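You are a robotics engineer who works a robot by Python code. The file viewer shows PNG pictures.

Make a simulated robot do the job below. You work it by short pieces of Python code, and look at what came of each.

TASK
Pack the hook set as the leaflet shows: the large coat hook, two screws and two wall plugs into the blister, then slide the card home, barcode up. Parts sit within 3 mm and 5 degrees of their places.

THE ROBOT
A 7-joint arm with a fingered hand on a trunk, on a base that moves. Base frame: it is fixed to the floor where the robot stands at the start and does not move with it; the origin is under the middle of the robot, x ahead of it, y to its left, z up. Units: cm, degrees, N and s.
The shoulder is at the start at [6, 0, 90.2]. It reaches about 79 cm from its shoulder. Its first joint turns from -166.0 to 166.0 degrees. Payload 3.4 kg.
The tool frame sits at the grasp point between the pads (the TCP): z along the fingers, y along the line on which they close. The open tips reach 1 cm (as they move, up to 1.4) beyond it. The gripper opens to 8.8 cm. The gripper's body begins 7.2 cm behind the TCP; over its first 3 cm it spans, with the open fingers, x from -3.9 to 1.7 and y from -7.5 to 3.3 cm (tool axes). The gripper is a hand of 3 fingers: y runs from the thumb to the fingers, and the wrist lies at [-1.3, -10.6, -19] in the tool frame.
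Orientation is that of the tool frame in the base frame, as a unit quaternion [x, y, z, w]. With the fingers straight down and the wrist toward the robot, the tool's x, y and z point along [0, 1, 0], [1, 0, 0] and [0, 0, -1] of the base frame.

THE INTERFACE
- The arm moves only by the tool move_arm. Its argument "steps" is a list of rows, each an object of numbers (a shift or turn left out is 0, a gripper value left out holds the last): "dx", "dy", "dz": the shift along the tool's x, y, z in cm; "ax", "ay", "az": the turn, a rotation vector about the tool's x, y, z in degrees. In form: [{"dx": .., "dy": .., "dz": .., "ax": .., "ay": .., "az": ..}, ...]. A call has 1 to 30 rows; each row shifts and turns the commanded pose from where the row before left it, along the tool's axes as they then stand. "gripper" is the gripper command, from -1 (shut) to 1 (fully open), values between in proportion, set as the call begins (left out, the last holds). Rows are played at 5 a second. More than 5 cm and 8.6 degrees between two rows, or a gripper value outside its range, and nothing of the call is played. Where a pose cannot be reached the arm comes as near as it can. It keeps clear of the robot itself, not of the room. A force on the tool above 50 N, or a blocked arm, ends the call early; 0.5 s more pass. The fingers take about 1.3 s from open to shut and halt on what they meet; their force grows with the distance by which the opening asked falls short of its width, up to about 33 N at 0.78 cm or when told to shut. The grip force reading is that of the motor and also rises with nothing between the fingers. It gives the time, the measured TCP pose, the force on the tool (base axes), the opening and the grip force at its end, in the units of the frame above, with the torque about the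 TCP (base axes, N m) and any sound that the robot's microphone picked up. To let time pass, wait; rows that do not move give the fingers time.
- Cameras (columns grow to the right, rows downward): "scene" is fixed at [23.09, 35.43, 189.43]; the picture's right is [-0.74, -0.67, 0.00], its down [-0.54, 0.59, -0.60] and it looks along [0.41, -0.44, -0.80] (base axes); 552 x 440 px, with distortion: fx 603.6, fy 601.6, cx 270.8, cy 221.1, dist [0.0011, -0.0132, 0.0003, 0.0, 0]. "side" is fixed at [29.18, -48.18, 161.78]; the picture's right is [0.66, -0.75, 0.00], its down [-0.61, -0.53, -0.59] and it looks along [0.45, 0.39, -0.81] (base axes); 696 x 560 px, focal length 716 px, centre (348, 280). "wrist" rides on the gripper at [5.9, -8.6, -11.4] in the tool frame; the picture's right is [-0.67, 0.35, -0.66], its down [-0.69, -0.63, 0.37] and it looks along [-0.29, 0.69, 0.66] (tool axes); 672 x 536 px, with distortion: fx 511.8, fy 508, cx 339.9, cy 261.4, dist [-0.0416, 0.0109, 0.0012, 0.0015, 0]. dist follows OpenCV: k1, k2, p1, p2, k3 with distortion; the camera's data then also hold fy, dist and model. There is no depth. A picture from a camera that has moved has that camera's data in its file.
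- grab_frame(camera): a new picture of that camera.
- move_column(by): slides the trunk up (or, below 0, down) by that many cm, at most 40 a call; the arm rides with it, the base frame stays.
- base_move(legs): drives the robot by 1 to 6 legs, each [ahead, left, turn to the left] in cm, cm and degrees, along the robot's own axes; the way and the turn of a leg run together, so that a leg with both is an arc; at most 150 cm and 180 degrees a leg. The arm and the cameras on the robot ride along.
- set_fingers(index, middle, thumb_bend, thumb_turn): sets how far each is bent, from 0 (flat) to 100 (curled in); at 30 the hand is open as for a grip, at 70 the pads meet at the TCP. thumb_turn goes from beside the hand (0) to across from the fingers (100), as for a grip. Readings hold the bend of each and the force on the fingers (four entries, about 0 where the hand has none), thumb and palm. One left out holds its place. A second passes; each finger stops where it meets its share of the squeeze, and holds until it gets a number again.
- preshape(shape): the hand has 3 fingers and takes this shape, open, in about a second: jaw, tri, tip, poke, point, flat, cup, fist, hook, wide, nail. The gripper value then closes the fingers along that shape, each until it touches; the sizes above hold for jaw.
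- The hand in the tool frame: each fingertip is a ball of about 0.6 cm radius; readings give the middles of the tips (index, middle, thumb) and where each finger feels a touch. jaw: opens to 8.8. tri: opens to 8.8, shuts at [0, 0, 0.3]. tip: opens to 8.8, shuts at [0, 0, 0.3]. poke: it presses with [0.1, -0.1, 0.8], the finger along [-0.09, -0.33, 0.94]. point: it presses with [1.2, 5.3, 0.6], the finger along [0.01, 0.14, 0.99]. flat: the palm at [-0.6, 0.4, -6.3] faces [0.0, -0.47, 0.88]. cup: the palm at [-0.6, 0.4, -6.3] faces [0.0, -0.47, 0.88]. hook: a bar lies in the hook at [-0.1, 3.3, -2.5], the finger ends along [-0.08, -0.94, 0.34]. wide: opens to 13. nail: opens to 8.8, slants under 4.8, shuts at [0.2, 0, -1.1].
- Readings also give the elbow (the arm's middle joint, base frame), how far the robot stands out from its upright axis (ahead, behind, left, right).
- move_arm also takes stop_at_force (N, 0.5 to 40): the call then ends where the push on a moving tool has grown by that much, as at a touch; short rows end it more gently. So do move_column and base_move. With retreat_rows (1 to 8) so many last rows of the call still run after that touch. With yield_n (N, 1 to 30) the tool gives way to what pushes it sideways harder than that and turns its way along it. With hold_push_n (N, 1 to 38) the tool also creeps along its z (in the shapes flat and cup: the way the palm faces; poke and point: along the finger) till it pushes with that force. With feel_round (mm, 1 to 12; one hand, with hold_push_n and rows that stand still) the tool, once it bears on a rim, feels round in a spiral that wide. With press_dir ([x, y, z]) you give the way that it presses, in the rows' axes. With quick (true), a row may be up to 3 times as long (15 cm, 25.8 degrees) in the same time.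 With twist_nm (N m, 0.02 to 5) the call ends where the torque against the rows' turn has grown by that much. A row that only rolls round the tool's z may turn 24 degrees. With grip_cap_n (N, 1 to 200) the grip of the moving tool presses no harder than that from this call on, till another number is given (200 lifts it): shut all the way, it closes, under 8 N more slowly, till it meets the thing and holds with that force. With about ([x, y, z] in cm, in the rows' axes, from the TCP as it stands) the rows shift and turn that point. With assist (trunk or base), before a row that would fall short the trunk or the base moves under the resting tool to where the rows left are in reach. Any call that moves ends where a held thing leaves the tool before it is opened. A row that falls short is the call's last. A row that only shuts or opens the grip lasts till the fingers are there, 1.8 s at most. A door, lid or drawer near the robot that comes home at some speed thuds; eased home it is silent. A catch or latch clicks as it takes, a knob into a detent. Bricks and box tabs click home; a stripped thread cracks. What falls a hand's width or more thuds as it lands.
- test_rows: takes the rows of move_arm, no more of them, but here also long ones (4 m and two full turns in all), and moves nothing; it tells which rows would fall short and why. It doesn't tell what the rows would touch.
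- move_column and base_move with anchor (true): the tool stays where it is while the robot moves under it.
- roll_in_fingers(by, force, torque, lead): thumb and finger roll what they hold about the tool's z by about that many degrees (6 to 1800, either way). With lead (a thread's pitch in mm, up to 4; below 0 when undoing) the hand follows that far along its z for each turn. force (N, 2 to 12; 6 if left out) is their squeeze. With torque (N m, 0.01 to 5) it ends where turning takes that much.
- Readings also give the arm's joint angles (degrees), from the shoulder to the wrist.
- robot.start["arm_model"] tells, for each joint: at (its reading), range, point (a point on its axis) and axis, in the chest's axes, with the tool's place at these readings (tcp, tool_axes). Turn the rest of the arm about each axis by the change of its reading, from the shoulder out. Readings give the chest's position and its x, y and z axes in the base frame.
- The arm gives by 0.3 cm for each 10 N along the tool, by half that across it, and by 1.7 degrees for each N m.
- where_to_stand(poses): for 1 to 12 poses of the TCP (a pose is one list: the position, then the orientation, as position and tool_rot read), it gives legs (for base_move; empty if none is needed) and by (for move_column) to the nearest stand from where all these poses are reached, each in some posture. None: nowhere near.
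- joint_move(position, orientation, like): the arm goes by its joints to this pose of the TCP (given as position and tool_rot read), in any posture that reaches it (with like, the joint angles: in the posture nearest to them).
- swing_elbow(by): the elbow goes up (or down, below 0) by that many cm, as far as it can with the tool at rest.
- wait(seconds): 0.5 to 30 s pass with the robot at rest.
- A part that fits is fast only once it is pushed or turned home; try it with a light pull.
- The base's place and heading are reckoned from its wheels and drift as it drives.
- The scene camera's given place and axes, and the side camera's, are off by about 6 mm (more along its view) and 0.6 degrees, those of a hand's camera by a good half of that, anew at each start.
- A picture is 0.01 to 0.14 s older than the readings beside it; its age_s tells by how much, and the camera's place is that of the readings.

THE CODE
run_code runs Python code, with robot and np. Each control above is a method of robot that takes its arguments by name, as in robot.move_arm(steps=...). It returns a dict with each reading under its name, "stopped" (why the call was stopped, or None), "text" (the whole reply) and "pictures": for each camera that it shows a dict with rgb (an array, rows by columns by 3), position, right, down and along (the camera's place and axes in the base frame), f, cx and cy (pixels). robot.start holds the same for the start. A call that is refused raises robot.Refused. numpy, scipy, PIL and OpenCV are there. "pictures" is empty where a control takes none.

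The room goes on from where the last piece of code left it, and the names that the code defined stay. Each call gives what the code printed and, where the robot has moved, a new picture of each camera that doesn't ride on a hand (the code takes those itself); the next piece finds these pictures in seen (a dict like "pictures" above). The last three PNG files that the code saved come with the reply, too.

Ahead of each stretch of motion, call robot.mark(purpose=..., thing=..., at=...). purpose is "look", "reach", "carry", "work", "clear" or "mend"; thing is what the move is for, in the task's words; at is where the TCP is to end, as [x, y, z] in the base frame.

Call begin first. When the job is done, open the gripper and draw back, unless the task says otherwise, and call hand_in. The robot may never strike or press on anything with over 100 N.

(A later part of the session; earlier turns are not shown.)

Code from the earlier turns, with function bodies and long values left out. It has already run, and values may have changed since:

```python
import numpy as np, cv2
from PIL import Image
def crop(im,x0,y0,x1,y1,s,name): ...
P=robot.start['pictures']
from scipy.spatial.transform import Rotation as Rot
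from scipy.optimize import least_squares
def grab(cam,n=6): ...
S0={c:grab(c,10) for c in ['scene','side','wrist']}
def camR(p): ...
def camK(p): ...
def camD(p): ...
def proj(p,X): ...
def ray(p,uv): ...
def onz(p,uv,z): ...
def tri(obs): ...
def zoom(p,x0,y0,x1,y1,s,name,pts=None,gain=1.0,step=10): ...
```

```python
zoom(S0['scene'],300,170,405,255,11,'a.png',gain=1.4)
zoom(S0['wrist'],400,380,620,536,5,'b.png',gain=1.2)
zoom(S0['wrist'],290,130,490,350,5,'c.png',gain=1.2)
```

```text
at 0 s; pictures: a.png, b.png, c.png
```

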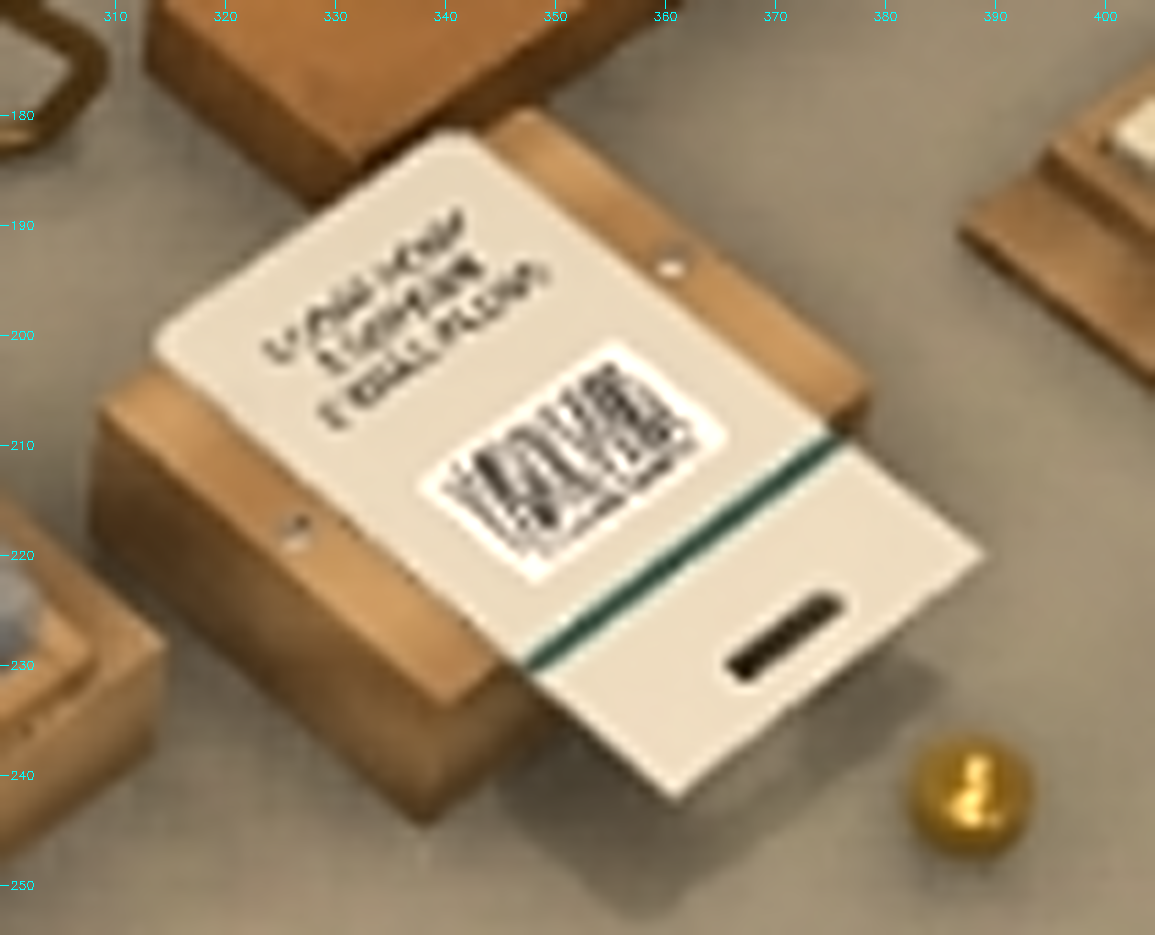

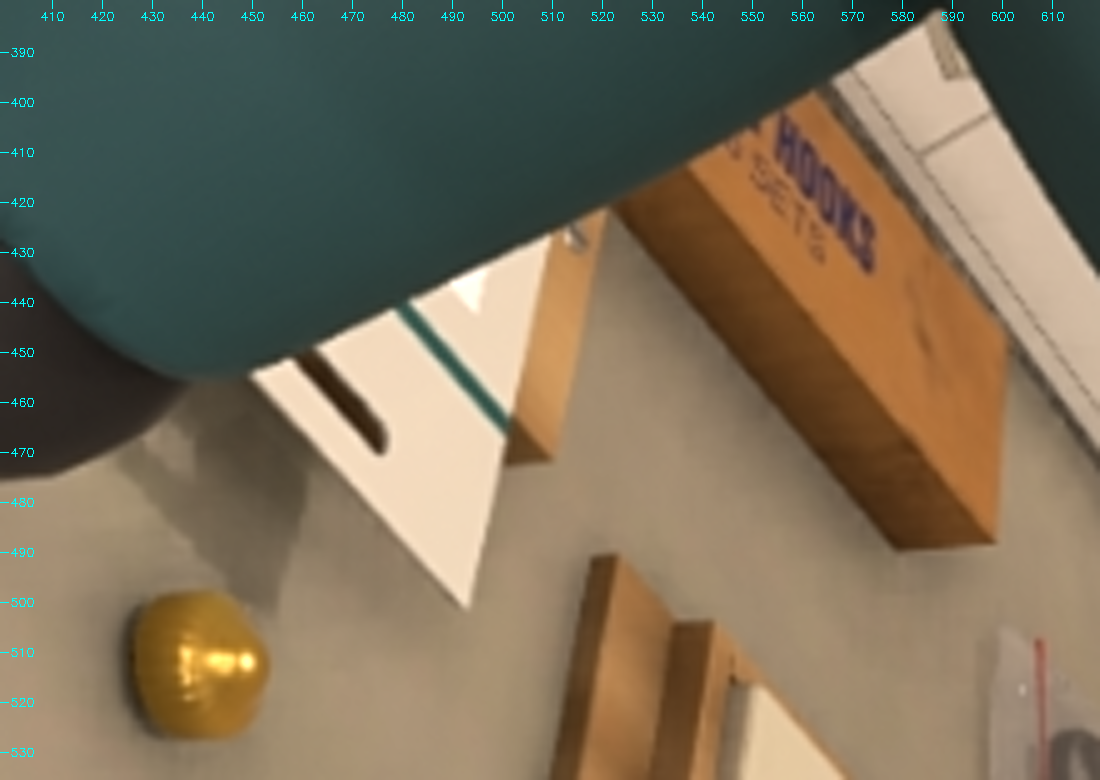

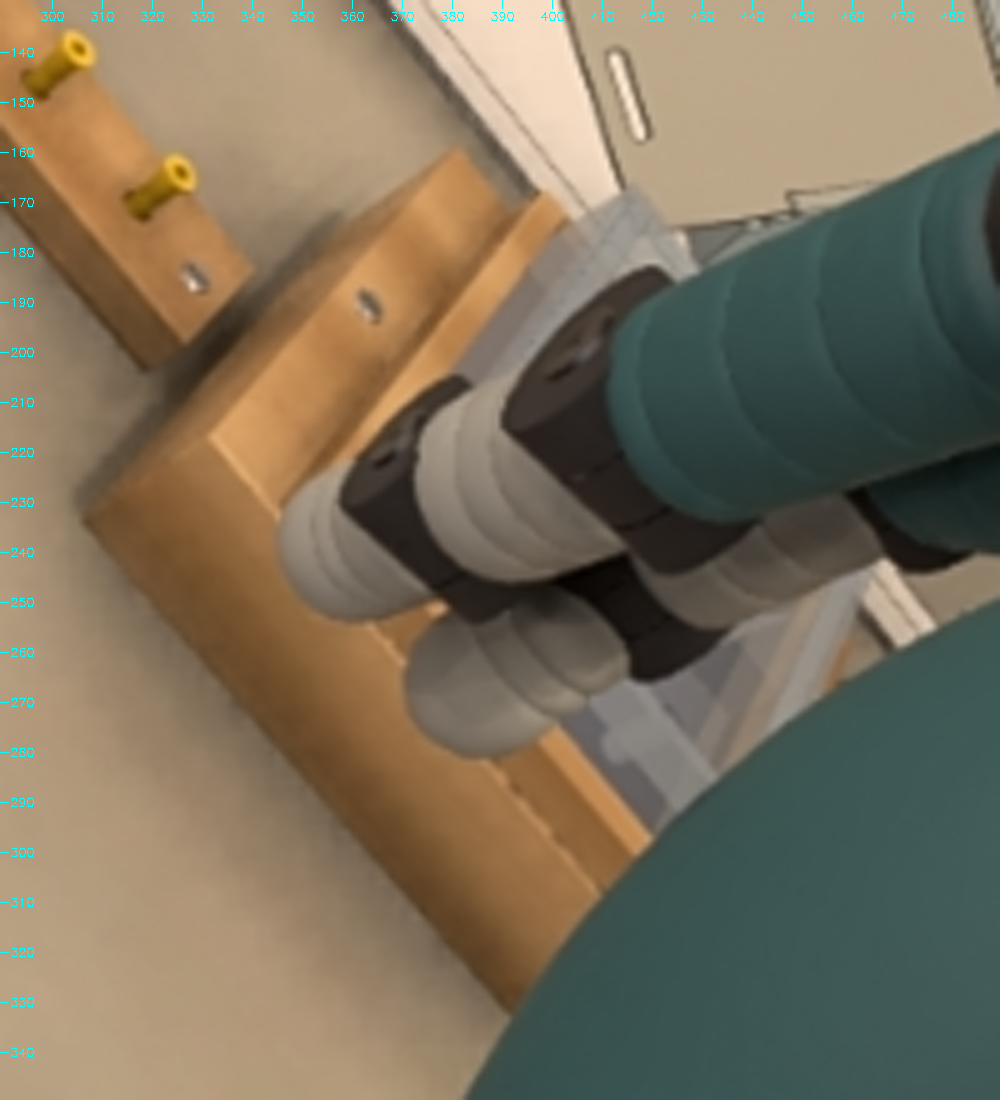

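```python
OBS=[] # (view, name, uv, sigma)
VIEWS={'side':S0['side'],'scene':S0['scene'],'w0':S0['wrist']}
def add(view,x0,y0,s,d,sig=0.4):
    for k,(X,Y) in d.items(): OBS.append((view,k,np.array([X/s+x0-.5,Y/s+y0-.5]),sig))
add('side',260,200,8,dict(p1=(801,407),p2=(927,513),s1=(563,205),s2=(679,303),hA=(492,201),hB=(998,629),ball=(419,475),bL=(1130,608),hnl=(402,222),hfl=(539,127)))
add('scene',170,240,12,dict(p1=(593,342),p2=(734,245),s1=(297,549),s2=(447,446),hA=(221,655),hB=(822,234),ball=(554,749),bL=(912,52),hnl=(242,745),hfl=(124,617),hnr=(914,263),hfr=(797,146),k1=(438,1000),k2=(543,990)))
add('w0',160,50,5,dict(p1=(729,449),p2=(830,572),s1=(515,193),s2=(622,323),hA=(413,157),hB=(845,678),ball=(370,407),bL=(1019,706),hnl=(341,150),hfl=(430,103),hnr=(836,742),hfr=(905,669),bnl=(862,836),bfl=(1108,549),k1=(124,238),k2=(151,332)))
add('side',355,235,7,dict(bnl=(53,458),bnr=(633,966),bfl=(533,90),H1=(338,453),H2=(416,521),H3=(496,587),H4=(576,654),Bfl=(615,85),Bfr=(996,381),Bnr=(567,748),Bnl=(193,418)))
add('scene',218,185,12,dict(bnl=(545,972),bnr=(1166,521),bfl=(79,521),bnl0=(543,1087),H1=(620,664),H2=(707,603),H3=(791,549),H4=(873,488),Bfl=(219,366),Bfr=(621,90),Bnr=(1028,480),Bnl=(630,755)))
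add('w0',290,130,5,dict(bnl0=(83,519)))
add('side',405,350,6,dict(cnl=(82,574),cnr=(437,919),csl=(227,443),csr=(583,773),lfl=(450,347),lnl=(335,453),lnr=(564,662),lfr=(679,549),cL=(377,242),cR=(809,622),dfl=(513,70),dnl=(181,373),dnr=(672,824),dfr=(1005,484),slot=(300,698)))
add('scene',300,170,11,dict(cnl=(675,801),cnr=(987,555),csl=(527,670),csr=(840,437),lfl=(418,487),lnl=(535,583),lnr=(727,434),lfr=(612,340),cL=(295,530),cR=(672,262),dfl=(100,408),dnl=(447,706),dnr=(872,385),dfr=(527,106),slot=(784,637)))
add('w0',400,380,5,dict(cnr=(467,609),csr=(508,427),lnr=(476,313),dnr=(553,460),cR=(575,235)))
def adj(p,d):
    q=dict(p); R=camR(p); R2=Rot.from_rotvec(np.radians(d[3:])).as_matrix()@R
    q['right'],q['down'],q['along']=R2; q['position']=p['position']+R.T@d[:3]; return q
def bundle(extra=None,verbose=True):
    names=sorted({o[1] for o in OBS if sum(1 for q in OBS if q[1]==o[1])>=2})
    X0=np.array([tri([(VIEWS[o[0]],o[2]) for o in OBS if o[1]==n])[0] for n in names])
    idx={n:i for i,n in enumerate(names)}
    def cams(x):
        return {v:adj(p,x[0:6] if v=='side' else x[6:12] if v=='scene' else x[12:18]) for v,p in VIEWS.items()}
    byv={v:[o for o in OBS if o[0]==v and o[1] in idx] for v in VIEWS}
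    def res(x):
        C=cams(x); X=x[18:].reshape(-1,3); r=[]
        for v,os in byv.items():
            if os: r.append(((proj(C[v],X[[idx[o[1]] for o in os]])-np.array([o[2] for o in os]))/np.array([o[3] for o in os])[:,None]).ravel())
        r.append(x[0:6]/np.array([.35,.35,.6,.35,.35,.35])); r.append(x[6:12]/np.array([.35,.35,.6,.35,.35,.35])); r.append(x[12:18]/np.array([.2,.2,.3,.2,.2,.2]))
        if extra: r.append(np.array(extra(C,{n:X[idx[n]] for n in names})).ravel())
        return np.concatenate(r)
    s=least_squares(res,np.r_[np.zeros(18),X0.ravel()],loss='soft_l1',f_scale=1.5)
    C=cams(s.x); X=s.x[18:].reshape(-1,3); D={n:X[idx[n]] for n in names}
    if verbose:
        print(np.round(s.x[:18].reshape(3,6),2),s.cost)
        for n in names: print(n,np.round(D[n],2),[ (o[0],np.round(proj(C[o[0]],D[n])[0]-o[2],1).tolist()) for o in OBS if o[1]==n])
    return C,D,s.x[:18]
C,D,xc=bundle()
```

```text
[[-0.21 -0.05  0.53  0.08  0.73  0.08]
 [-0.07 -0.01 -0.56 -0.05  0.04  0.77]
 [ 0.07  0.08  0.11  0.03 -0.13 -0.3 ]] 16.464076387788666
Bfl [ 81.48 -17.01  87.75] [('side', [-0.1, 0.2]), ('scene', [-0.2, -0.3])]
Bfr [ 80.42 -26.39  87.98] [('side', [0.0, -0.0]), ('scene', [0.1, 0.1])]
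Bnl [ 70.44 -15.94  87.63] [('side', [-0.1, 0.1]), ('scene', [-0.1, -0.2])]
Bnr [ 69.47 -25.16  87.44] [('side', [-0.1, 0.1]), ('scene', [-0.2, -0.2])]
H1 [ 72.37 -17.85  86.31] [('side', [0.1, -0.2]), ('scene', [0.2, 0.3])]
H2 [ 72.14 -19.85  86.32] [('side', [0.1, -0.2]), ('scene', [0.2, 0.4])]
H3 [ 71.97 -21.79  86.27] [('side', [0.0, -0.0]), ('scene', [0.0, 0.0])]
H4 [ 71.76 -23.75  86.33] [('side', [0.1, -0.1]), ('scene', [0.1, 0.1])]
bL [ 76.15 -14.54  84.55] [('side', [0.1, 0.2]), ('scene', [0.1, 0.3]), ('w0', [0.1, -0.2])]
ball [72.21 -1.65 81.12] [('side', [-0.0, -0.1]), ('scene', [-0.0, 0.1]), ('w0', [0.1, 0.1])]
bfl [ 82.67 -14.5   84.45] [('w0', [-0.1, -0.0]), ('side', [-0.1, 0.1]), ('scene', [-0.0, -0.3])]
bnl [ 69.8  -13.2   84.52] [('w0', [-0.1, 0.1]), ('side', [0.0, -0.3]), ('scene', [0.1, -0.1])]
bnl0 [ 69.87 -13.18  80.65] [('scene', [-0.0, 0.0]), ('w0', [0.0, 0.0])]
bnr [ 68.29 -27.84  84.6 ] [('side', [-0.0, 0.0]), ('scene', [-0.0, -0.0])]
cL [ 67.95 -31.37  85.11] [('side', [0.1, -0.1]), ('scene', [0.2, 0.2])]
cR [ 66.87 -42.08  85.09] [('side', [0.0, -0.2]), ('scene', [0.1, -0.1]), ('w0', [-0.1, 0.2])]
cnl [ 58.54 -31.36  85.19] [('side', [-0.1, 0.2]), ('scene', [-0.3, -0.4])]
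cnr [ 57.61 -40.19  85.28] [('side', [0.1, -0.1]), ('scene', [-0.2, 0.0]), ('w0', [-0.0, 0.2])]
csl [ 62.47 -31.79  85.23] [('side', [-0.0, 0.0]), ('scene', [-0.0, -0.1])]
csr [ 61.55 -40.61  85.27] [('side', [-0.1, 0.1]), ('scene', [-0.1, -0.1]), ('w0', [0.0, -0.1])]
dfl [ 72.93 -31.13  85.06] [('side', [-0.1, 0.1]), ('scene', [-0.1, -0.1])]
dfr [ 71.7  -43.36  85.03] [('side', [0.0, -0.0]), ('scene', [0.0, 0.0])]
dnl [ 63.15 -30.18  85.01] [('side', [-0.0, 0.0]), ('scene', [-0.1, -0.1])]
dnr [ 61.92 -42.34  85.06] [('side', [-0.0, 0.0]), ('scene', [0.2, -0.1]), ('w0', [-0.0, -0.1])]
hA [77.27  1.24 81.98] [('side', [0.0, -0.3]), ('scene', [0.1, 0.0]), ('w0', [-0.0, 0.1])]
hB [ 75.93 -11.94  81.93] [('side', [0.0, -0.1]), ('scene', [0.1, -0.0]), ('w0', [-0.1, 0.0])]
hfl [79.18  1.87 81.8 ] [('side', [-0.1, 0.3]), ('scene', [-0.3, 0.1]), ('w0', [0.2, -0.0])]
hfr [ 77.58 -12.9   81.97] [('scene', [-0.0, 0.1]), ('w0', [0.0, 0.0])]
hnl [75.8   2.15 81.96] [('side', [-0.2, -0.2]), ('scene', [-0.1, -0.2]), ('w0', [-0.0, 0.2])]
hnr [ 74.31 -12.55  81.93] [('scene', [-0.1, 0.2]), ('w0', [0.1, 0.0])]
k1 [69.85  3.18 81.88] [('scene', [-0.0, 0.0]), ('w0', [0.0, -0.0])]
k2 [68.88  1.72 81.66] [('scene', [0.0, -0.4]), ('w0', [-0.1, 0.0])]
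lfl [ 66.91 -33.82  85.29] [('side', [-0.1, 0.1]), ('scene', [-0.1, -0.2])]
lfr [ 66.4  -39.47  85.22] [('side', [0.0, -0.0]), ('scene', [0.1, 0.1])]
lnl [ 63.63 -33.48  85.35] [('side', [0.0, -0.0]), ('scene', [0.0, 0.0])]
lnr [ 63.09 -39.14  85.29] [('side', [0.1, -0.1]), ('scene', [0.5, 0.2]), ('w0', [-0.0, -0.1])]
p1 [76.5  -6.93 83.35] [('side', [0.1, 0.1]), ('scene', [0.1, 0.2]), ('w0', [0.0, -0.1])]
p2 [ 76.2  -10.06  83.31] [('side', [0.0, -0.0]), ('scene', [0.0, 0.1]), ('w0', [0.0, -0.0])]
s1 [77.23 -0.61 83.24] [('side', [0.0, 0.1]), ('scene', [-0.0, 0.2]), ('w0', [0.1, -0.1])]
s2 [76.85 -3.76 83.29] [('side', [0.1, 0.3]), ('scene', [0.0, 0.2]), ('w0', [0.1, -0.2])]
slot [ 59.31 -35.89  85.23] [('side', [-0.0, 0.0]), ('scene', [-0.0, -0.0])]
at 0 s; pictures: none, as the robot has not moved
```

```python
yaw=np.arctan2(-(D['hA'][0]-D['hB'][0]),D['hA'][1]-D['hB'][1]); print(np.degrees(yaw))
for a,b in [('bnl','bnr'),('H1','H4'),('cL','cR'),('cnl','cnr'),('csl','csr'),('dnl','dnr'),('s1','p2')]:
    d=D[a]-D[b]; print(a,b,np.degrees(np.arctan2(-d[0],d[1])),np.linalg.norm(d))
yaw=np.radians(-5.9)
U=np.array([np.cos(yaw),np.sin(yaw),0]); V=np.array([-np.sin(yaw),np.cos(yaw),0]); Z=np.array([0,0,1.])
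O=(D['H1']+D['H4'])/2; O[2]=0
def F(u,v,z): return O+u*U+v*V+z*Z
def toF(X): X=np.array(X)-O; return np.array([X@U,X@V,X@Z])
for n in D: print(n,np.round(toF(D[n]),2))
def rect(p,z,u0,u1,v0,v1,s=60,gain='auto',grid=True):
    # image up = +u, left=+v
    us=u1-(np.arange(int((u1-u0)*s))+.5)/s; vs=v1-(np.arange(int((v1-v0)*s))+.5)/s
    UU,VV=np.meshgrid(us,vs,indexing='ij')
    X=O+UU[...,None]*U+VV[...,None]*V+z*Z
    uv=proj(p,X.reshape(-1,3)).reshape(UU.shape+(2,)).astype(np.float32)
    im=cv2.remap(p['f32'] if 'f32' in p else p['rgb'].astype(np.float32),uv[...,0],uv[...,1],cv2.INTER_CUBIC)
    if gain=='auto':
        lo,hi=np.percentile(im,1),np.percentile(im,99.5); im=(im-lo)/(hi-lo)*255
    else: im=im*gain
    im=np.ascontiguousarray(np.clip(im,0,255).astype(np.uint8))
    if grid:
        for u in range(int(np.ceil(u0)),int(u1)+1):
            for v in range(int(np.ceil(v0)),int(np.floor(v1))+1):
                cv2.circle(im,(int((v1-v)*s),int((u1-u)*s)),1,(0,255,255),-1)
            cv2.putText(im,str(u),(2,int((u1-u)*s)+4),0,.45,(0,255,255),1)
        for v in range(int(np.ceil(v0)),int(np.floor(v1))+1): cv2.putText(im,str(v),(int((v1-v)*s)-6,12),0,.45,(0,255,255),1)
    return im
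def save(im,name): Image.fromarray(im).save(name)
save(np.hstack([rect(C['side'],86.3,-3,11,-6,6),rect(C['scene'],86.3,-3,11,-6,6)]),'a.png')
save(np.hstack([rect(C['side'],84.8,-3,11,-6,6),rect(C['scene'],84.8,-3,11,-6,6)]),'b.png')
save(np.hstack([rect(C['side'],87.7,-3,11,-6,6),rect(C['scene'],87.7,-3,11,-6,6)]),'c.png')
```

```text
-5.784192467587133
bnl bnr -5.890689203155709 14.7243430127477
H1 H4 -5.889383913351507 5.932768041840369
cL cR -5.7513464694896905 10.756504073792758
cnl cnr -6.009142580664369 8.882895228977121
csl csr -6.007237513874611 8.86975459641024
dnl dnr -5.777613500210459 12.219281518627968
s1 p2 -6.201777863690369 9.507982722083185
Bfl [ 8.98  4.73 87.75]
Bfr [ 8.88 -4.71 87.98]
Bnl [-2.12  4.67 87.63]
Bnr [-2.13 -4.6  87.44]
H1 [-0.    2.97 86.31]
H2 [-2.000e-02  9.500e-01  8.632e+01]
H3 [ 1.000e-02 -1.000e+00  8.627e+01]
H4 [ 0.   -2.97 86.33]
bL [ 3.42  6.65 84.55]
ball [-1.83 19.06 81.12]
bfl [ 9.9   7.36 84.45]
bnl [-3.04  7.33 84.52]
bnl0 [-2.97  7.35 80.65]
bnr [-3.03 -7.39 84.6 ]
cL [ -3.01 -10.94  85.11]
cR [ -2.98 -21.7   85.09]
cnl [-12.36 -11.89  85.19]
cnr [-12.38 -20.78  85.28]
csl [ -8.41 -11.92  85.23]
csr [ -8.42 -20.79  85.27]
dfl [  1.92 -10.18  85.06]
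dfr [  1.96 -22.48  85.03]
dnl [ -7.9  -10.25  85.01]
dnr [ -7.87 -22.47  85.06]
hA [ 2.91 22.46 81.98]
hB [ 2.94  9.21 81.93]
hfl [ 4.75 23.28 81.8 ]
hfr [ 4.68  8.42 81.97]
hnl [ 1.36 23.21 81.96]
hnr [ 1.39  8.43 81.93]
k1 [-4.67 23.63 81.88]
k2 [-5.49 22.08 81.66]
lfl [ -3.79 -13.48  85.29]
lfr [ -3.71 -19.16  85.22]
lnl [ -7.08 -13.48  85.35]
lnr [ -7.04 -19.17  85.29]
p1 [ 2.99 14.25 83.35]
p2 [ 3.01 11.1  83.31]
s1 [ 3.06 20.61 83.24]
s2 [ 3.01 17.44 83.29]
slot [-11.14 -16.32  85.23]
at 0 s; pictures: a.png, b.png, c.png
```

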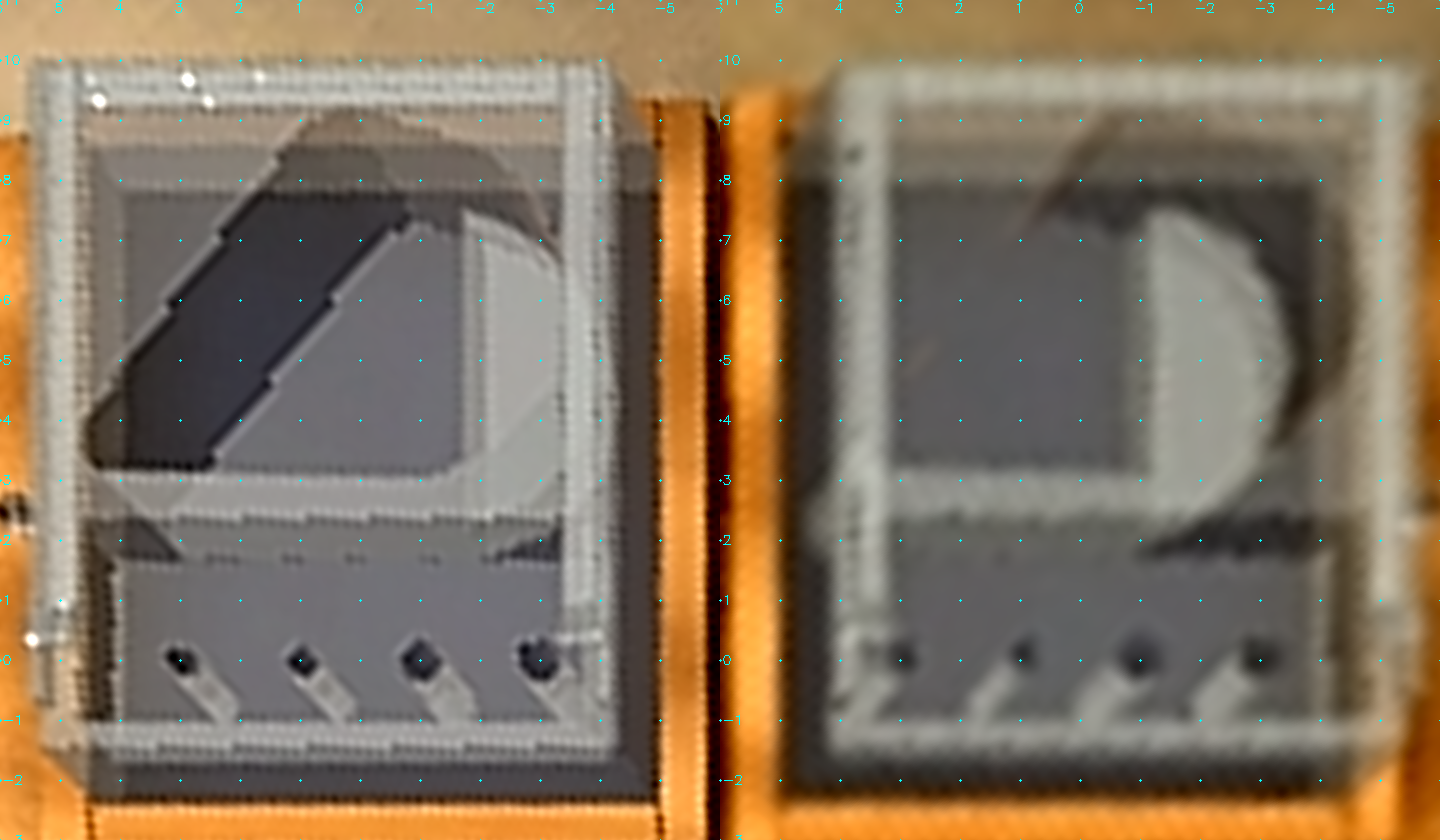

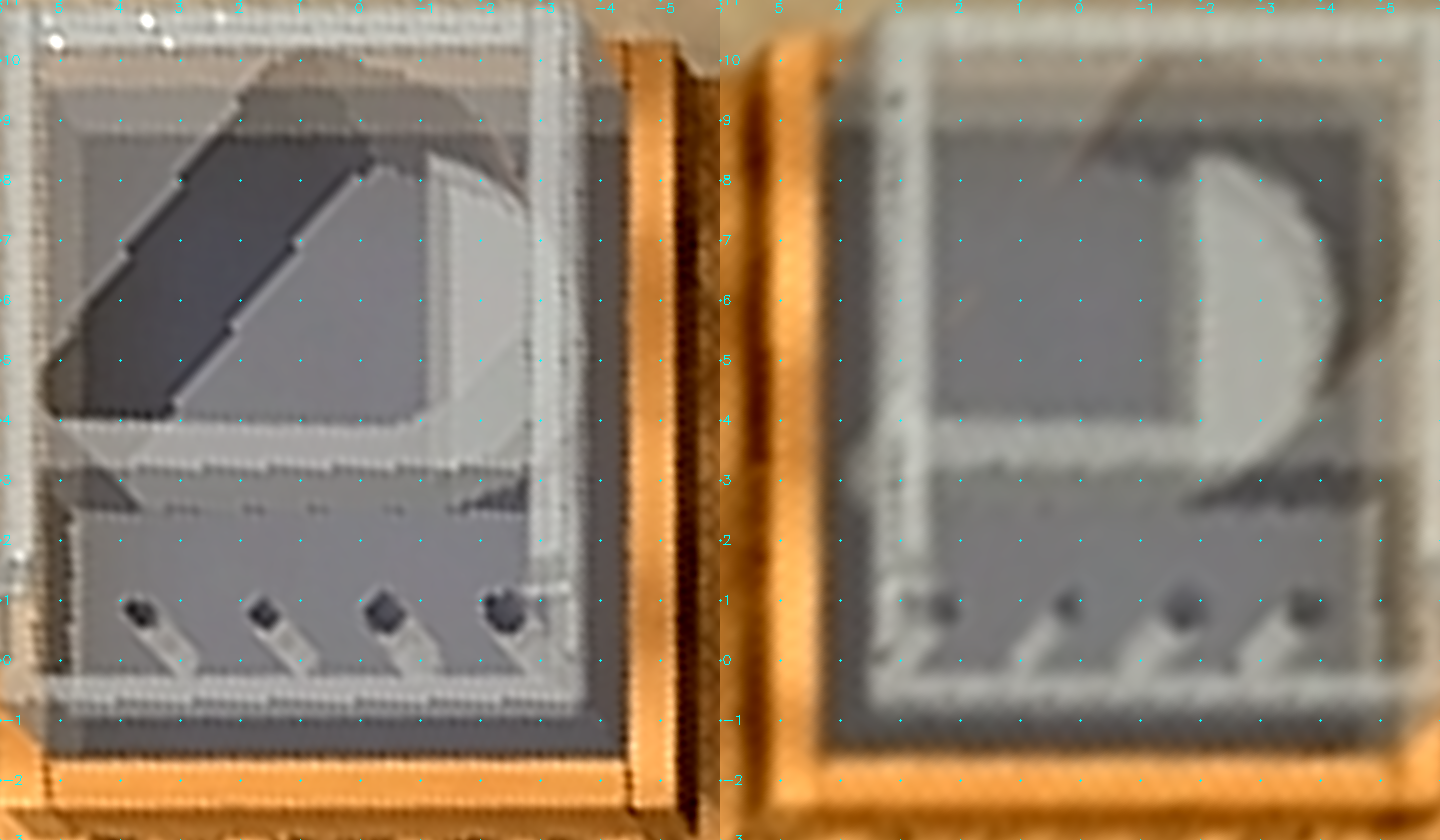

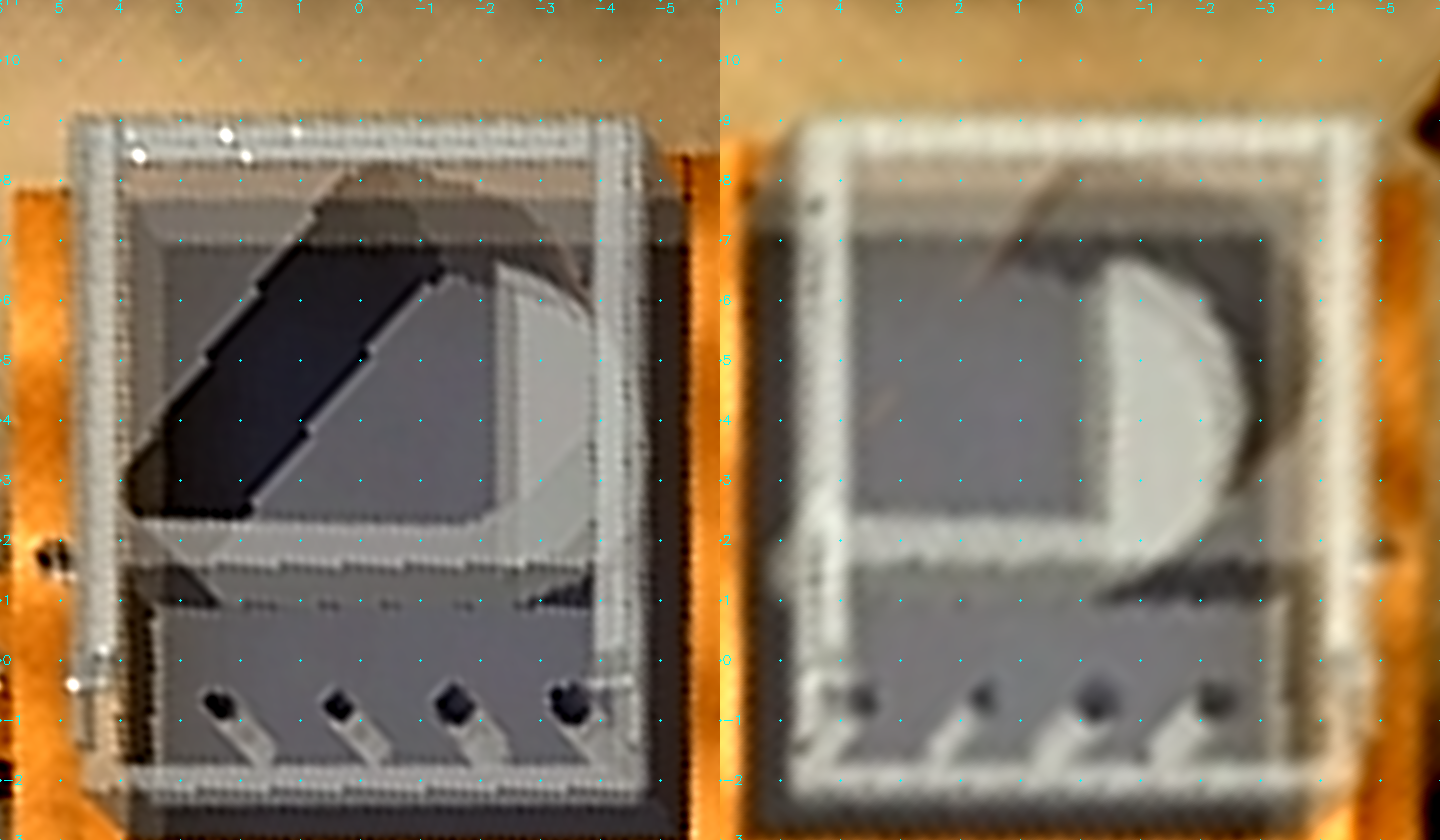

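```python
def warp(p,quad,W,H):
    M=cv2.getPerspectiveTransform(np.float32([[0,0],[W,0],[W,H],[0,H]]),np.float32(quad))
    im=cv2.warpPerspective(p['f32'],M,(W,H),flags=cv2.INTER_CUBIC|cv2.WARP_INVERSE_MAP)
    lo,hi=np.percentile(im,.5),np.percentile(im,99.5)
    return np.clip((im-lo)/(hi-lo)*255,0,255).astype(np.uint8)
zoom(S0['side'],445,50,600,175,9,'a.png',gain='auto')
zoom(S0['side'],565,125,696,250,9,'b.png',gain='auto')
save(np.hstack([rect(C[k],81.3,-9,1,17,26,s=55) for k in ['side','scene','w0']]),'c.png')
```

```text
at 0 s; pictures: a.png, b.png, c.png
```

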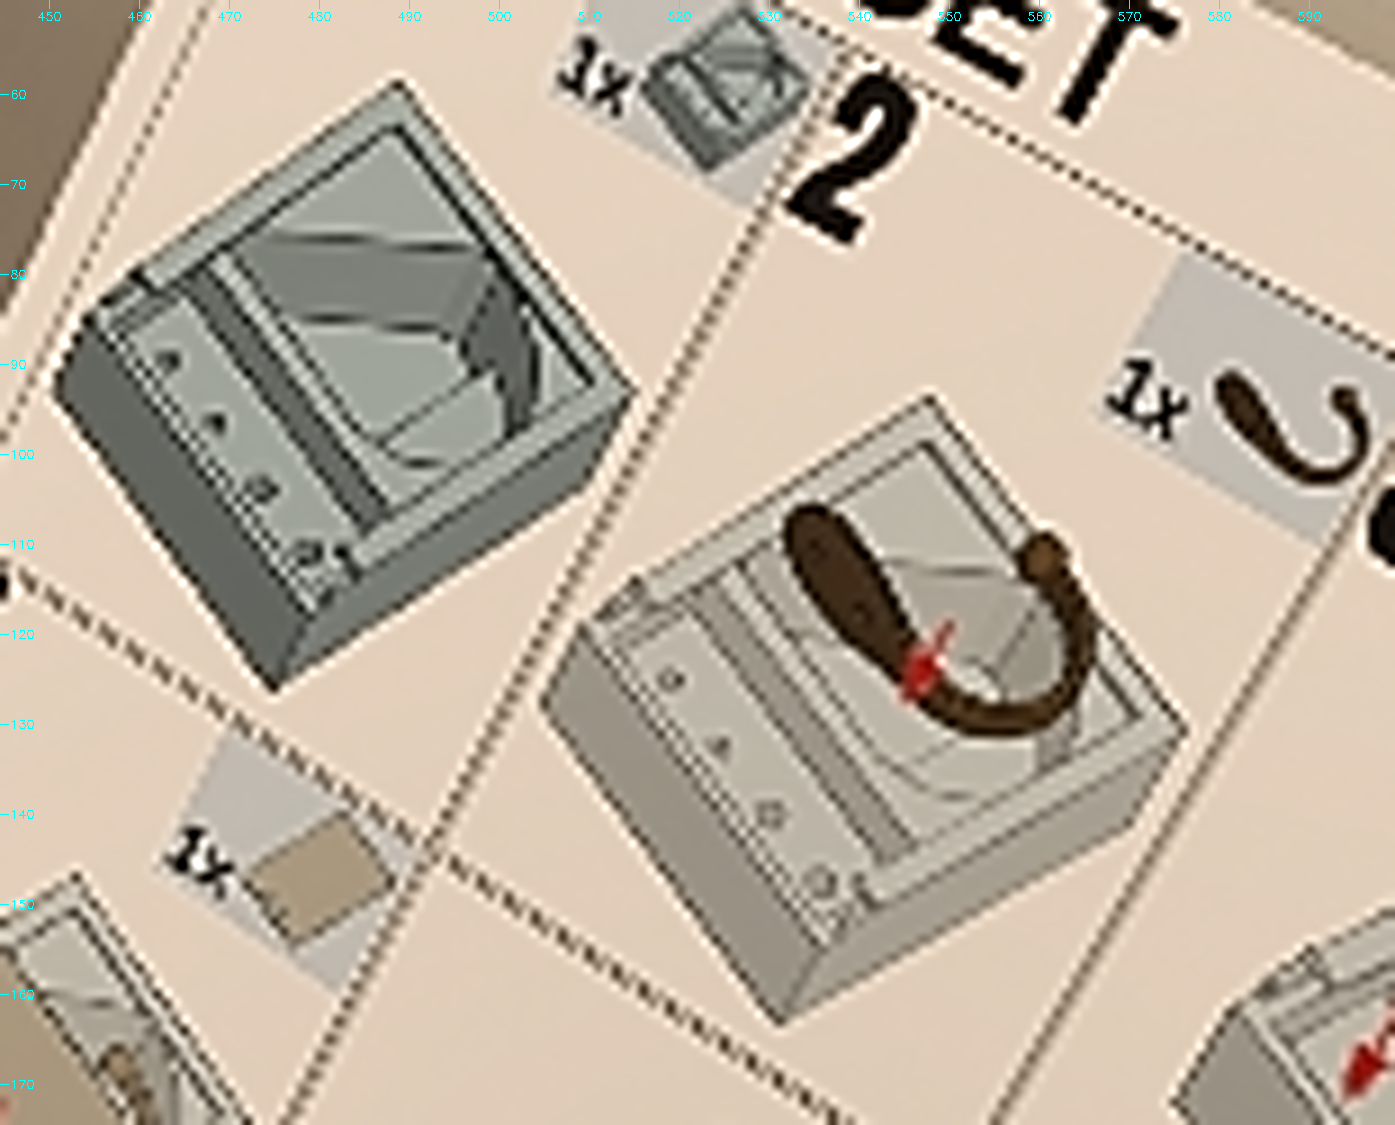

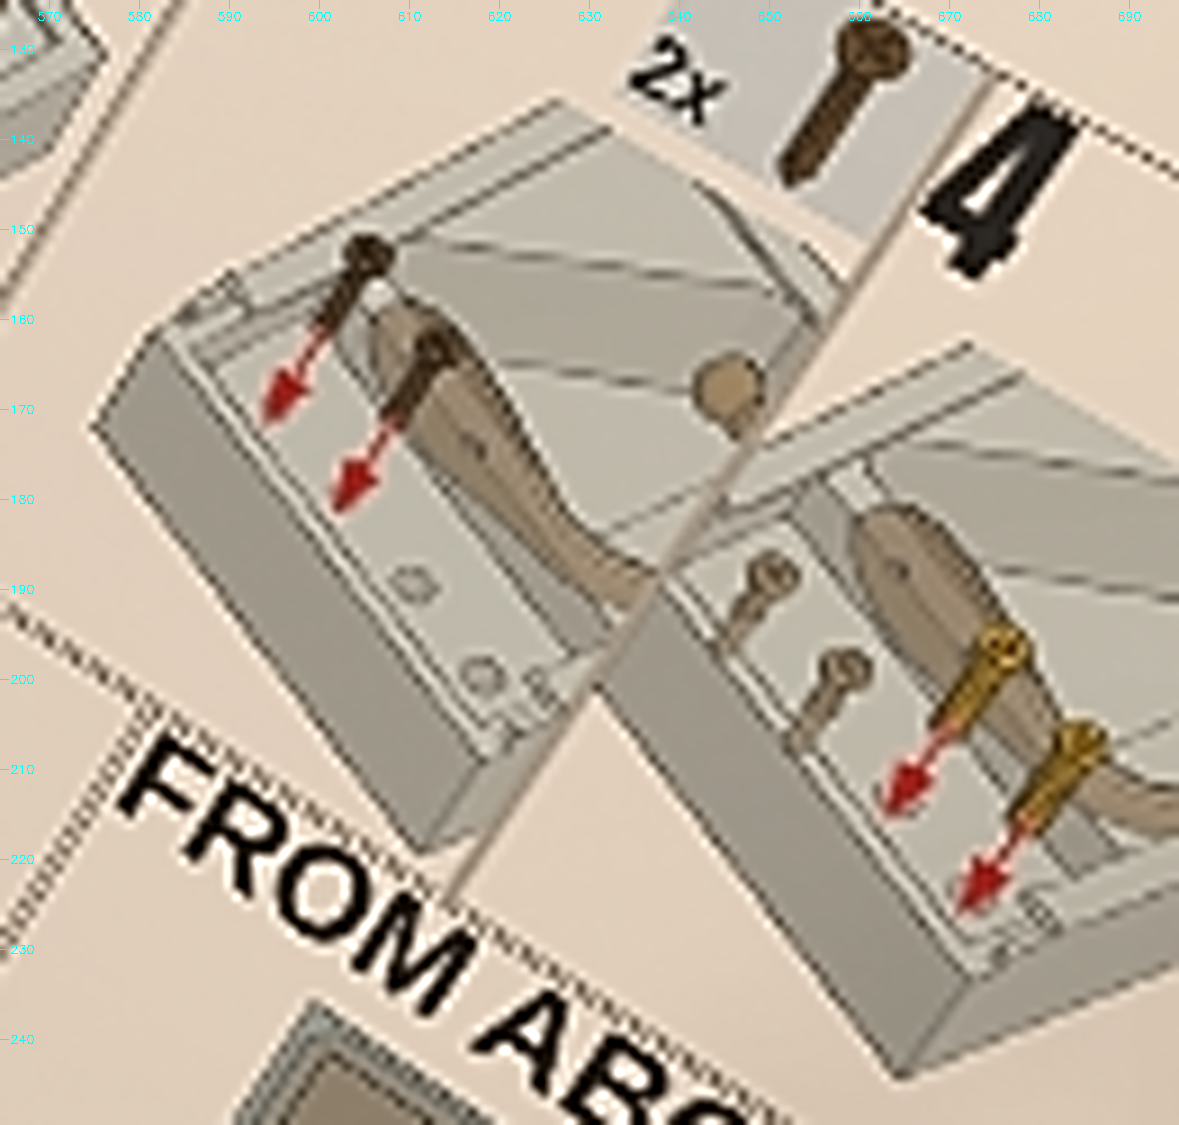

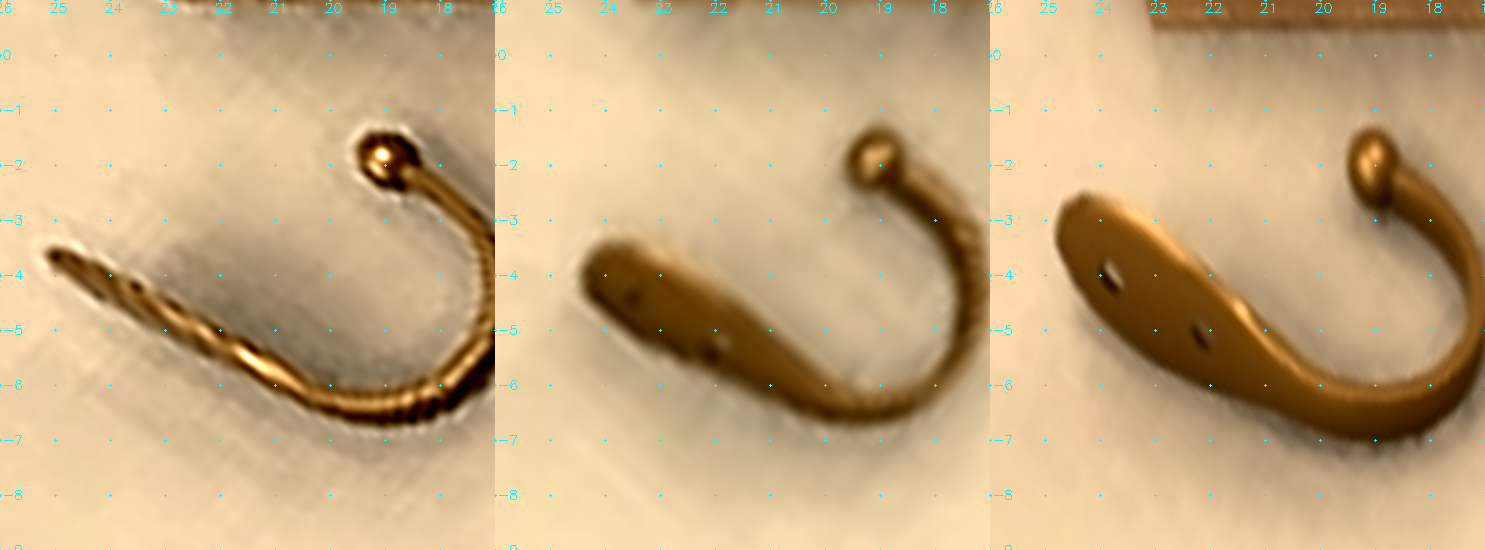

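```python
zt=80.6
for uv in [(0,125),(130,268),(260,397),(420,558)]: print('edge side',np.round(onz(C['side'],uv,zt),1))
for uv in [(310,338),(230,404),(480,208)]: print('edge scene',np.round(onz(C['scene'],uv,zt),1))
print('leg foot',onz(C['side'],(258,478),0), onz(C['side'],(45,226),0), onz(C['scene'],(465,262),0))
kn,_=tri([(C['side'],(444.6,513.8)),(C['scene'],(387.8,242.0)),(C['w0'],(438.6,512.4))]); print('knob',kn,toF(kn),_)
print('leaflet corners',onz(C['side'],(399,187),zt),onz(C['side'],(628,359),zt), toF(onz(C['side'],(399,187),zt)),toF(onz(C['side'],(628,359),zt)))
print(tri([(C['side'],(485,0)),(C['scene'],(94,126))]))
def Rdown(yawdeg):
    a=np.radians(yawdeg); y=np.array([np.cos(a),np.sin(a),0]); z=np.array([0,0,-1.]); return np.stack([np.cross(y,z),y,z],1)
def Rcard(pitch=0):
    a=np.radians(pitch); z=U*np.cos(a)-Z*np.sin(a); y=-Z*np.cos(a)-U*np.sin(a); return np.stack([np.cross(y,z),y,z],1)
def pose(p,R): return [float(a) for a in np.r_[p,Rot.from_matrix(R).as_quat()]]
poses=[pose([69.5,2.5,82],Rdown(-35)),pose([69.5,2.5,92],Rdown(-35)),pose(F(2.8,1.5,88),Rdown(-6)),pose(F(2.8,1.5,94),Rdown(-6)),pose(F(3,20.6,83),Rdown(-6)),pose(F(0,-3,87),Rdown(-6)),pose(F(-10.5,-16.3,85.2),Rcard()),pose(F(-16,-16.3,85.2),Rcard()),pose(F(-15,0,87.5),Rcard()),pose(F(-4,0,87.5),Rcard())]
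print(robot.where_to_stand(poses=poses))
```

```text
edge side [58.6 57.5 80.6]
edge side [54.2 17.  80.6]
edge side [ 52.2 -11.6  80.6]
edge side [ 50.2 -38.6  80.6]
edge scene [53.  -9.  80.6]
edge scene [55.  11.2 80.6]
edge scene [ 46.  -60.9  80.6]
leg foot [60.23918268  9.88155706  0.        ] [ 72.08702572 113.24629761   0.        ] [ 5.32899999e+01 -1.05626640e+02 -2.84217094e-14]
knob [ 55.49337643 -37.82923199  81.48836401] [-14.73112697 -18.64357436  81.48836401] [array([-0.3,  0.5]), array([-0.2, -0.1]), array([ 0.2, -0.2])]
leaflet corners [91.62397511 -1.7959843  80.6       ] [ 87.50439125 -43.29535774  80.6       ] [17.50413238 20.91275453 80.6       ] [ 17.67219658 -20.79025161  80.6       ]
(array([105.80260784,  -3.56254165, 106.70161723]), [array([ 1.4, -1.9]), array([0.6, 1.4])])
{'stopped': None, 'text': 'legs: [[30.0, 7.5, 0.0]]\nby: 0.0', 'legs': [[30.0, 7.5, 0.0]], 'by': 0.0, 'pictures': {}}
at 0 s; pictures: scene, side
```

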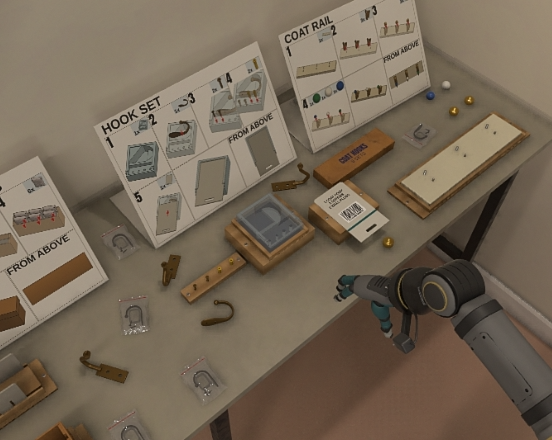

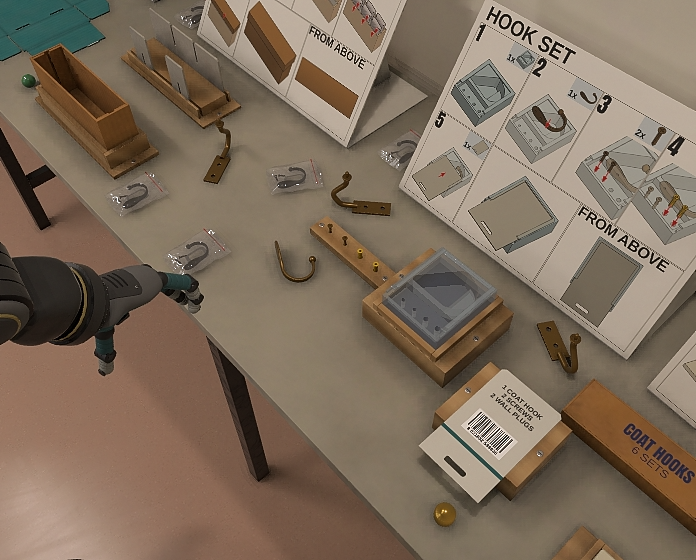

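```python
AM=robot.start['arm_model']
q0=np.array(AM['at']); PT=np.array(AM['point']); AX=np.array(AM['axis']); AX/=np.linalg.norm(AX,axis=1)[:,None]; RG=np.array(AM['range'])
T0=np.array(AM['tcp']); R0=np.array(AM['tool_axes']).T
def fk(q,pts=False):
    R=np.eye(3); t=np.zeros(3); P_=[]
    for i in range(7):
        P_.append(R@PT[i]+t)
        Ri=Rot.from_rotvec(AX[i]*np.radians(q[i]-q0[i])).as_matrix()
        t=t+R@(PT[i]-Ri@PT[i]); R=R@Ri
    return (R@T0+t,R@R0,np.array(P_)) if pts else (R@T0+t,R@R0)
def ik(p,R,qi,w=0.002):
    def r(q):
        a,b=fk(q); return np.r_[a-p,Rot.from_matrix(b@R.T).as_rotvec()*30,(q-qi)*w]
    s=least_squares(r,np.clip(qi,RG[:,0]+1,RG[:,1]-1),bounds=(RG[:,0],RG[:,1]))
    return s.x,np.linalg.norm(s.fun[:6])
for bx,by,dz in [(18,-8,0),(20,-8,5),(22,-8,5),(20,-15,5),(20,0,5),(20,-8,12),(24,-5,8)]:
    ch=np.array([bx-.12,by,90.17+dz]); q=q0.copy(); print(bx,by,dz)
    for ps in poses:
        q,e=ik(np.array(ps[:3])-ch,Rot.from_quat(ps[3:]).as_matrix(),q)
        print('   ',np.round(q),round(e,2),'elbow',np.round(fk(q,True)[2][3]+ch))
```

```text
18 -8 0
    [-44.  19. -24. 104. -35.  43.  80.] 0.0 elbow [ 33.  -1. 114.]
    [-44.  12. -24.  93. -30.  58.  69.] 0.0 elbow [ 31.  -3. 115.]
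    [  9.  19.  -8.  90.  15.  35. -20.] 0.0 elbow [ 35. -10. 114.]
    [  9.  17.  -9.  82.  13.  46. -17.] 0.0 elbow [ 35. -10. 114.]
    [-25.  25. -19.  92.  -3.  28.  19.] 0.0 elbow [ 37.  -3. 112.]
    [  9.  16. -16.  96.  26.  35. -35.] 0.0 elbow [ 34. -11. 114.]
    [ 27.   7. -29. 130.  88.  40.  60.] 0.0 elbow [ 29. -12. 116.]
    [ 31.  -1. -33. 138.  82.  43.  57.] 0.0 elbow [ 25. -11. 116.]
    [ 65. -28.  31. 147.  79.  35.  93.] 4.19 elbow [ 22.   1. 115.]
    [ 64.  -5.  43. 136. 109.  15.  65.] 0.0 elbow [ 26.  -7. 116.]
20 -8 5
    [-78.  35. -63. 112.  -0.  30.  60.] 0.0 elbow [ 32.   7. 116.]
    [-86.  25. -74. 104.  -7.  45.  57.] 0.0 elbow [ 30.   4. 118.]
    [-19.  23. -43. 101.  45.  31. -43.] 0.0 elbow [ 38.  -6. 118.]
    [-23.  19. -49.  95.  36.  40. -34.] 0.0 elbow [ 37.  -6. 119.]
    [-50.  34. -50. 101.  38.  22. -11.] 0.0 elbow [ 39.   3. 115.]
    [-17.  22. -48. 106.  54.  33. -58.] 0.0 elbow [ 38.  -7. 119.]
    [ 12.  19. -48. 134. 102.  51.  46.] 0.0 elbow [ 36. -13. 119.]
    [ 15.  13. -54. 141.  95.  54.  41.] 0.0 elbow [ 33. -13. 120.]
    [-16. -18. -49. 147.  67.  13.  85.] 7.1 elbow [ 21. -12. 121.]
    [-26.   2. -48. 142. 139.  21.  30.] 0.01 elbow [ 30.  -9. 121.]
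22 -8 5
    [-48.  17. -25. 116. -44.  37.  94.] 0.0 elbow [ 36.  -1. 119.]
    [-48.   6. -24. 109. -38.  52.  81.] 0.0 elbow [ 33.  -4. 121.]
    [ 14.  14.  -4. 106.  19.  25. -27.] 0.01 elbow [ 37. -11. 120.]
    [ 13.  10.  -5. 100.  14.  35. -21.] 0.0 elbow [ 36. -10. 120.]
    [-35.  23. -28. 107.  -1.  17.  19.] 0.0 elbow [ 40.  -2. 118.]
    [  5.  13. -23. 111.  39.  27. -50.] 0.0 elbow [ 37. -10. 120.]
    [ 30.  13. -32. 136.  98.  47.  43.] 0.0 elbow [ 35. -14. 120.]
    [ 35.   8. -38. 142.  90.  51.  40.] 0.0 elbow [ 32. -13. 121.]
    [ -3. -19. -42. 147.  58.  20.  90.] 8.37 elbow [ 22. -11. 121.]
    [ -5.  -3. -28. 147. 140.  20.  26.] 0.01 elbow [ 30.  -9. 121.]
20 -15 5
    [-70.  33. -46. 102. -17.  39.  80.] 0.0 elbow [ 34.  -0. 116.]
    [-73.  23. -48.  95. -20.  54.  74.] 0.0 elbow [ 32.  -4. 118.]
    [-15.  16. -25. 105.  18.  24. -15.] 0.0 elbow [ 36. -14. 119.]
    [-18.  12. -28.  99.  12.  34.  -9.] 0.0 elbow [ 34. -14. 120.]
    [-49.  34. -38.  96.   9.  23.  21.] 0.0 elbow [ 38.  -4. 115.]
    [-16.  13. -33. 112.  31.  23. -33.] 0.0 elbow [ 35. -14. 120.]
    [  3.   5. -46. 147. 111.  38.  38.] 0.0 elbow [ 30. -18. 121.]
    [-22.  17. -85. 147.  99.  58.  45.] 3.01 elbow [ 35. -15. 120.]
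    [-58. -32. -55. 147.  96. -28.  74.] 9.09 elbow [ 22. -27. 118.]
    [-85. -47. -85. 146.  52. -41.  98.] 0.0 elbow [ 28. -34. 113.]
20 0 5
    [-72.  33. -69. 118.   9.  22.  42.] 0.0 elbow [ 34.  13. 116.]
    [-87.  26. -87. 111.   3.  39.  40.] 0.0 elbow [ 30.  11. 119.]
    [-110.  -37. -122.   92.  -33.   33.    1.] 0.0 elbow [ 34. -15. 115.]
    [-108.  -34. -117.   86.  -29.   42.   -2.] 0.0 elbow [ 34. -14. 116.]
    [-144.  -30. -137.  103.  -56.   25.   48.] 0.0 elbow [ 40.  -7. 116.]
    [ -96.  -44. -111.   95.  -44.   35.    1.] 0.0 elbow [ 31. -19. 113.]
    [ -61.  -44. -117.  117.   32.   17.   84.] 0.0 elbow [ 19. -18. 113.]
    [ -47.  -43. -113.  123.   31.   21.   79.] 0.0 elbow [ 16. -16. 113.]
    [-32. -37. -81. 147.  41.   6.  87.] 2.38 elbow [ 15. -11. 116.]
    [-69. -40. -98. 134.  45. -10.  90.] 0.0 elbow [ 23. -17. 115.]
20 -8 12
    [-75.  48. -60. 113.  18.  21.  52.] 0.0 elbow [ 34.  11. 118.]
    [-84.  38. -74. 110.  11.  35.  49.] 0.0 elbow [ 31.   8. 122.]
    [-17.  31. -41. 105.  67.  26. -63.] 0.01 elbow [ 42.  -5. 123.]
    [-25.  27. -52. 102.  55.  33. -50.] 0.0 elbow [ 40.  -5. 124.]
    [-46.  43. -45. 103.  63.  16. -32.] 0.0 elbow [ 41.   4. 120.]
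    [-15.  32. -47. 109.  79.  31. -79.] 0.0 elbow [ 42.  -6. 123.]
    [ 25.  33. -34. 132. 116.  57.  32.] 0.0 elbow [ 40. -17. 123.]
    [ 29.  31. -38. 139. 111.  62.  27.] 0.0 elbow [ 39. -17. 123.]
    [-39.  58. -74. 147. 135.  77.  59.] 7.4 elbow [ 46.   4. 115.]
    [-52.  56. -73. 142. 144.  59.  66.] 0.0 elbow [ 42.   8. 116.]
24 -5 8
    [-88.  40. -74. 125.  18.  22.  45.] 0.0 elbow [ 34.  12. 117.]
    [-102.   36.  -95.  119.   13.   38.   41.] 0.0 elbow [ 30.  10. 119.]
    [-109.  -24. -125.  110.  -25.   20.    2.] 0.0 elbow [ 37. -16. 121.]
    [-101.  -20. -115.  105.  -17.   30.   -3.] 0.0 elbow [ 35. -15. 122.]
    [-147.  -28. -135.  114.  -77.   25.   75.] 0.0 elbow [ 43. -11. 120.]
    [ -85.  -45. -100.  114.  -63.   31.   21.] 0.0 elbow [ 32. -24. 116.]
    [ -45.  -53. -108.  132.    9.    8.   95.] 0.0 elbow [ 17. -23. 113.]
    [ -31.  -53. -106.  137.    7.   14.   91.] 0.0 elbow [ 13. -19. 113.]
    [-35. -42. -90. 147.  16.  10. 102.] 8.02 elbow [ 18. -18. 118.]
    [-65. -41. -95. 147.  24. -19. 110.] 0.36 elbow [ 26. -22. 117.]
at 0 s; pictures: none, as the robot has not moved
```

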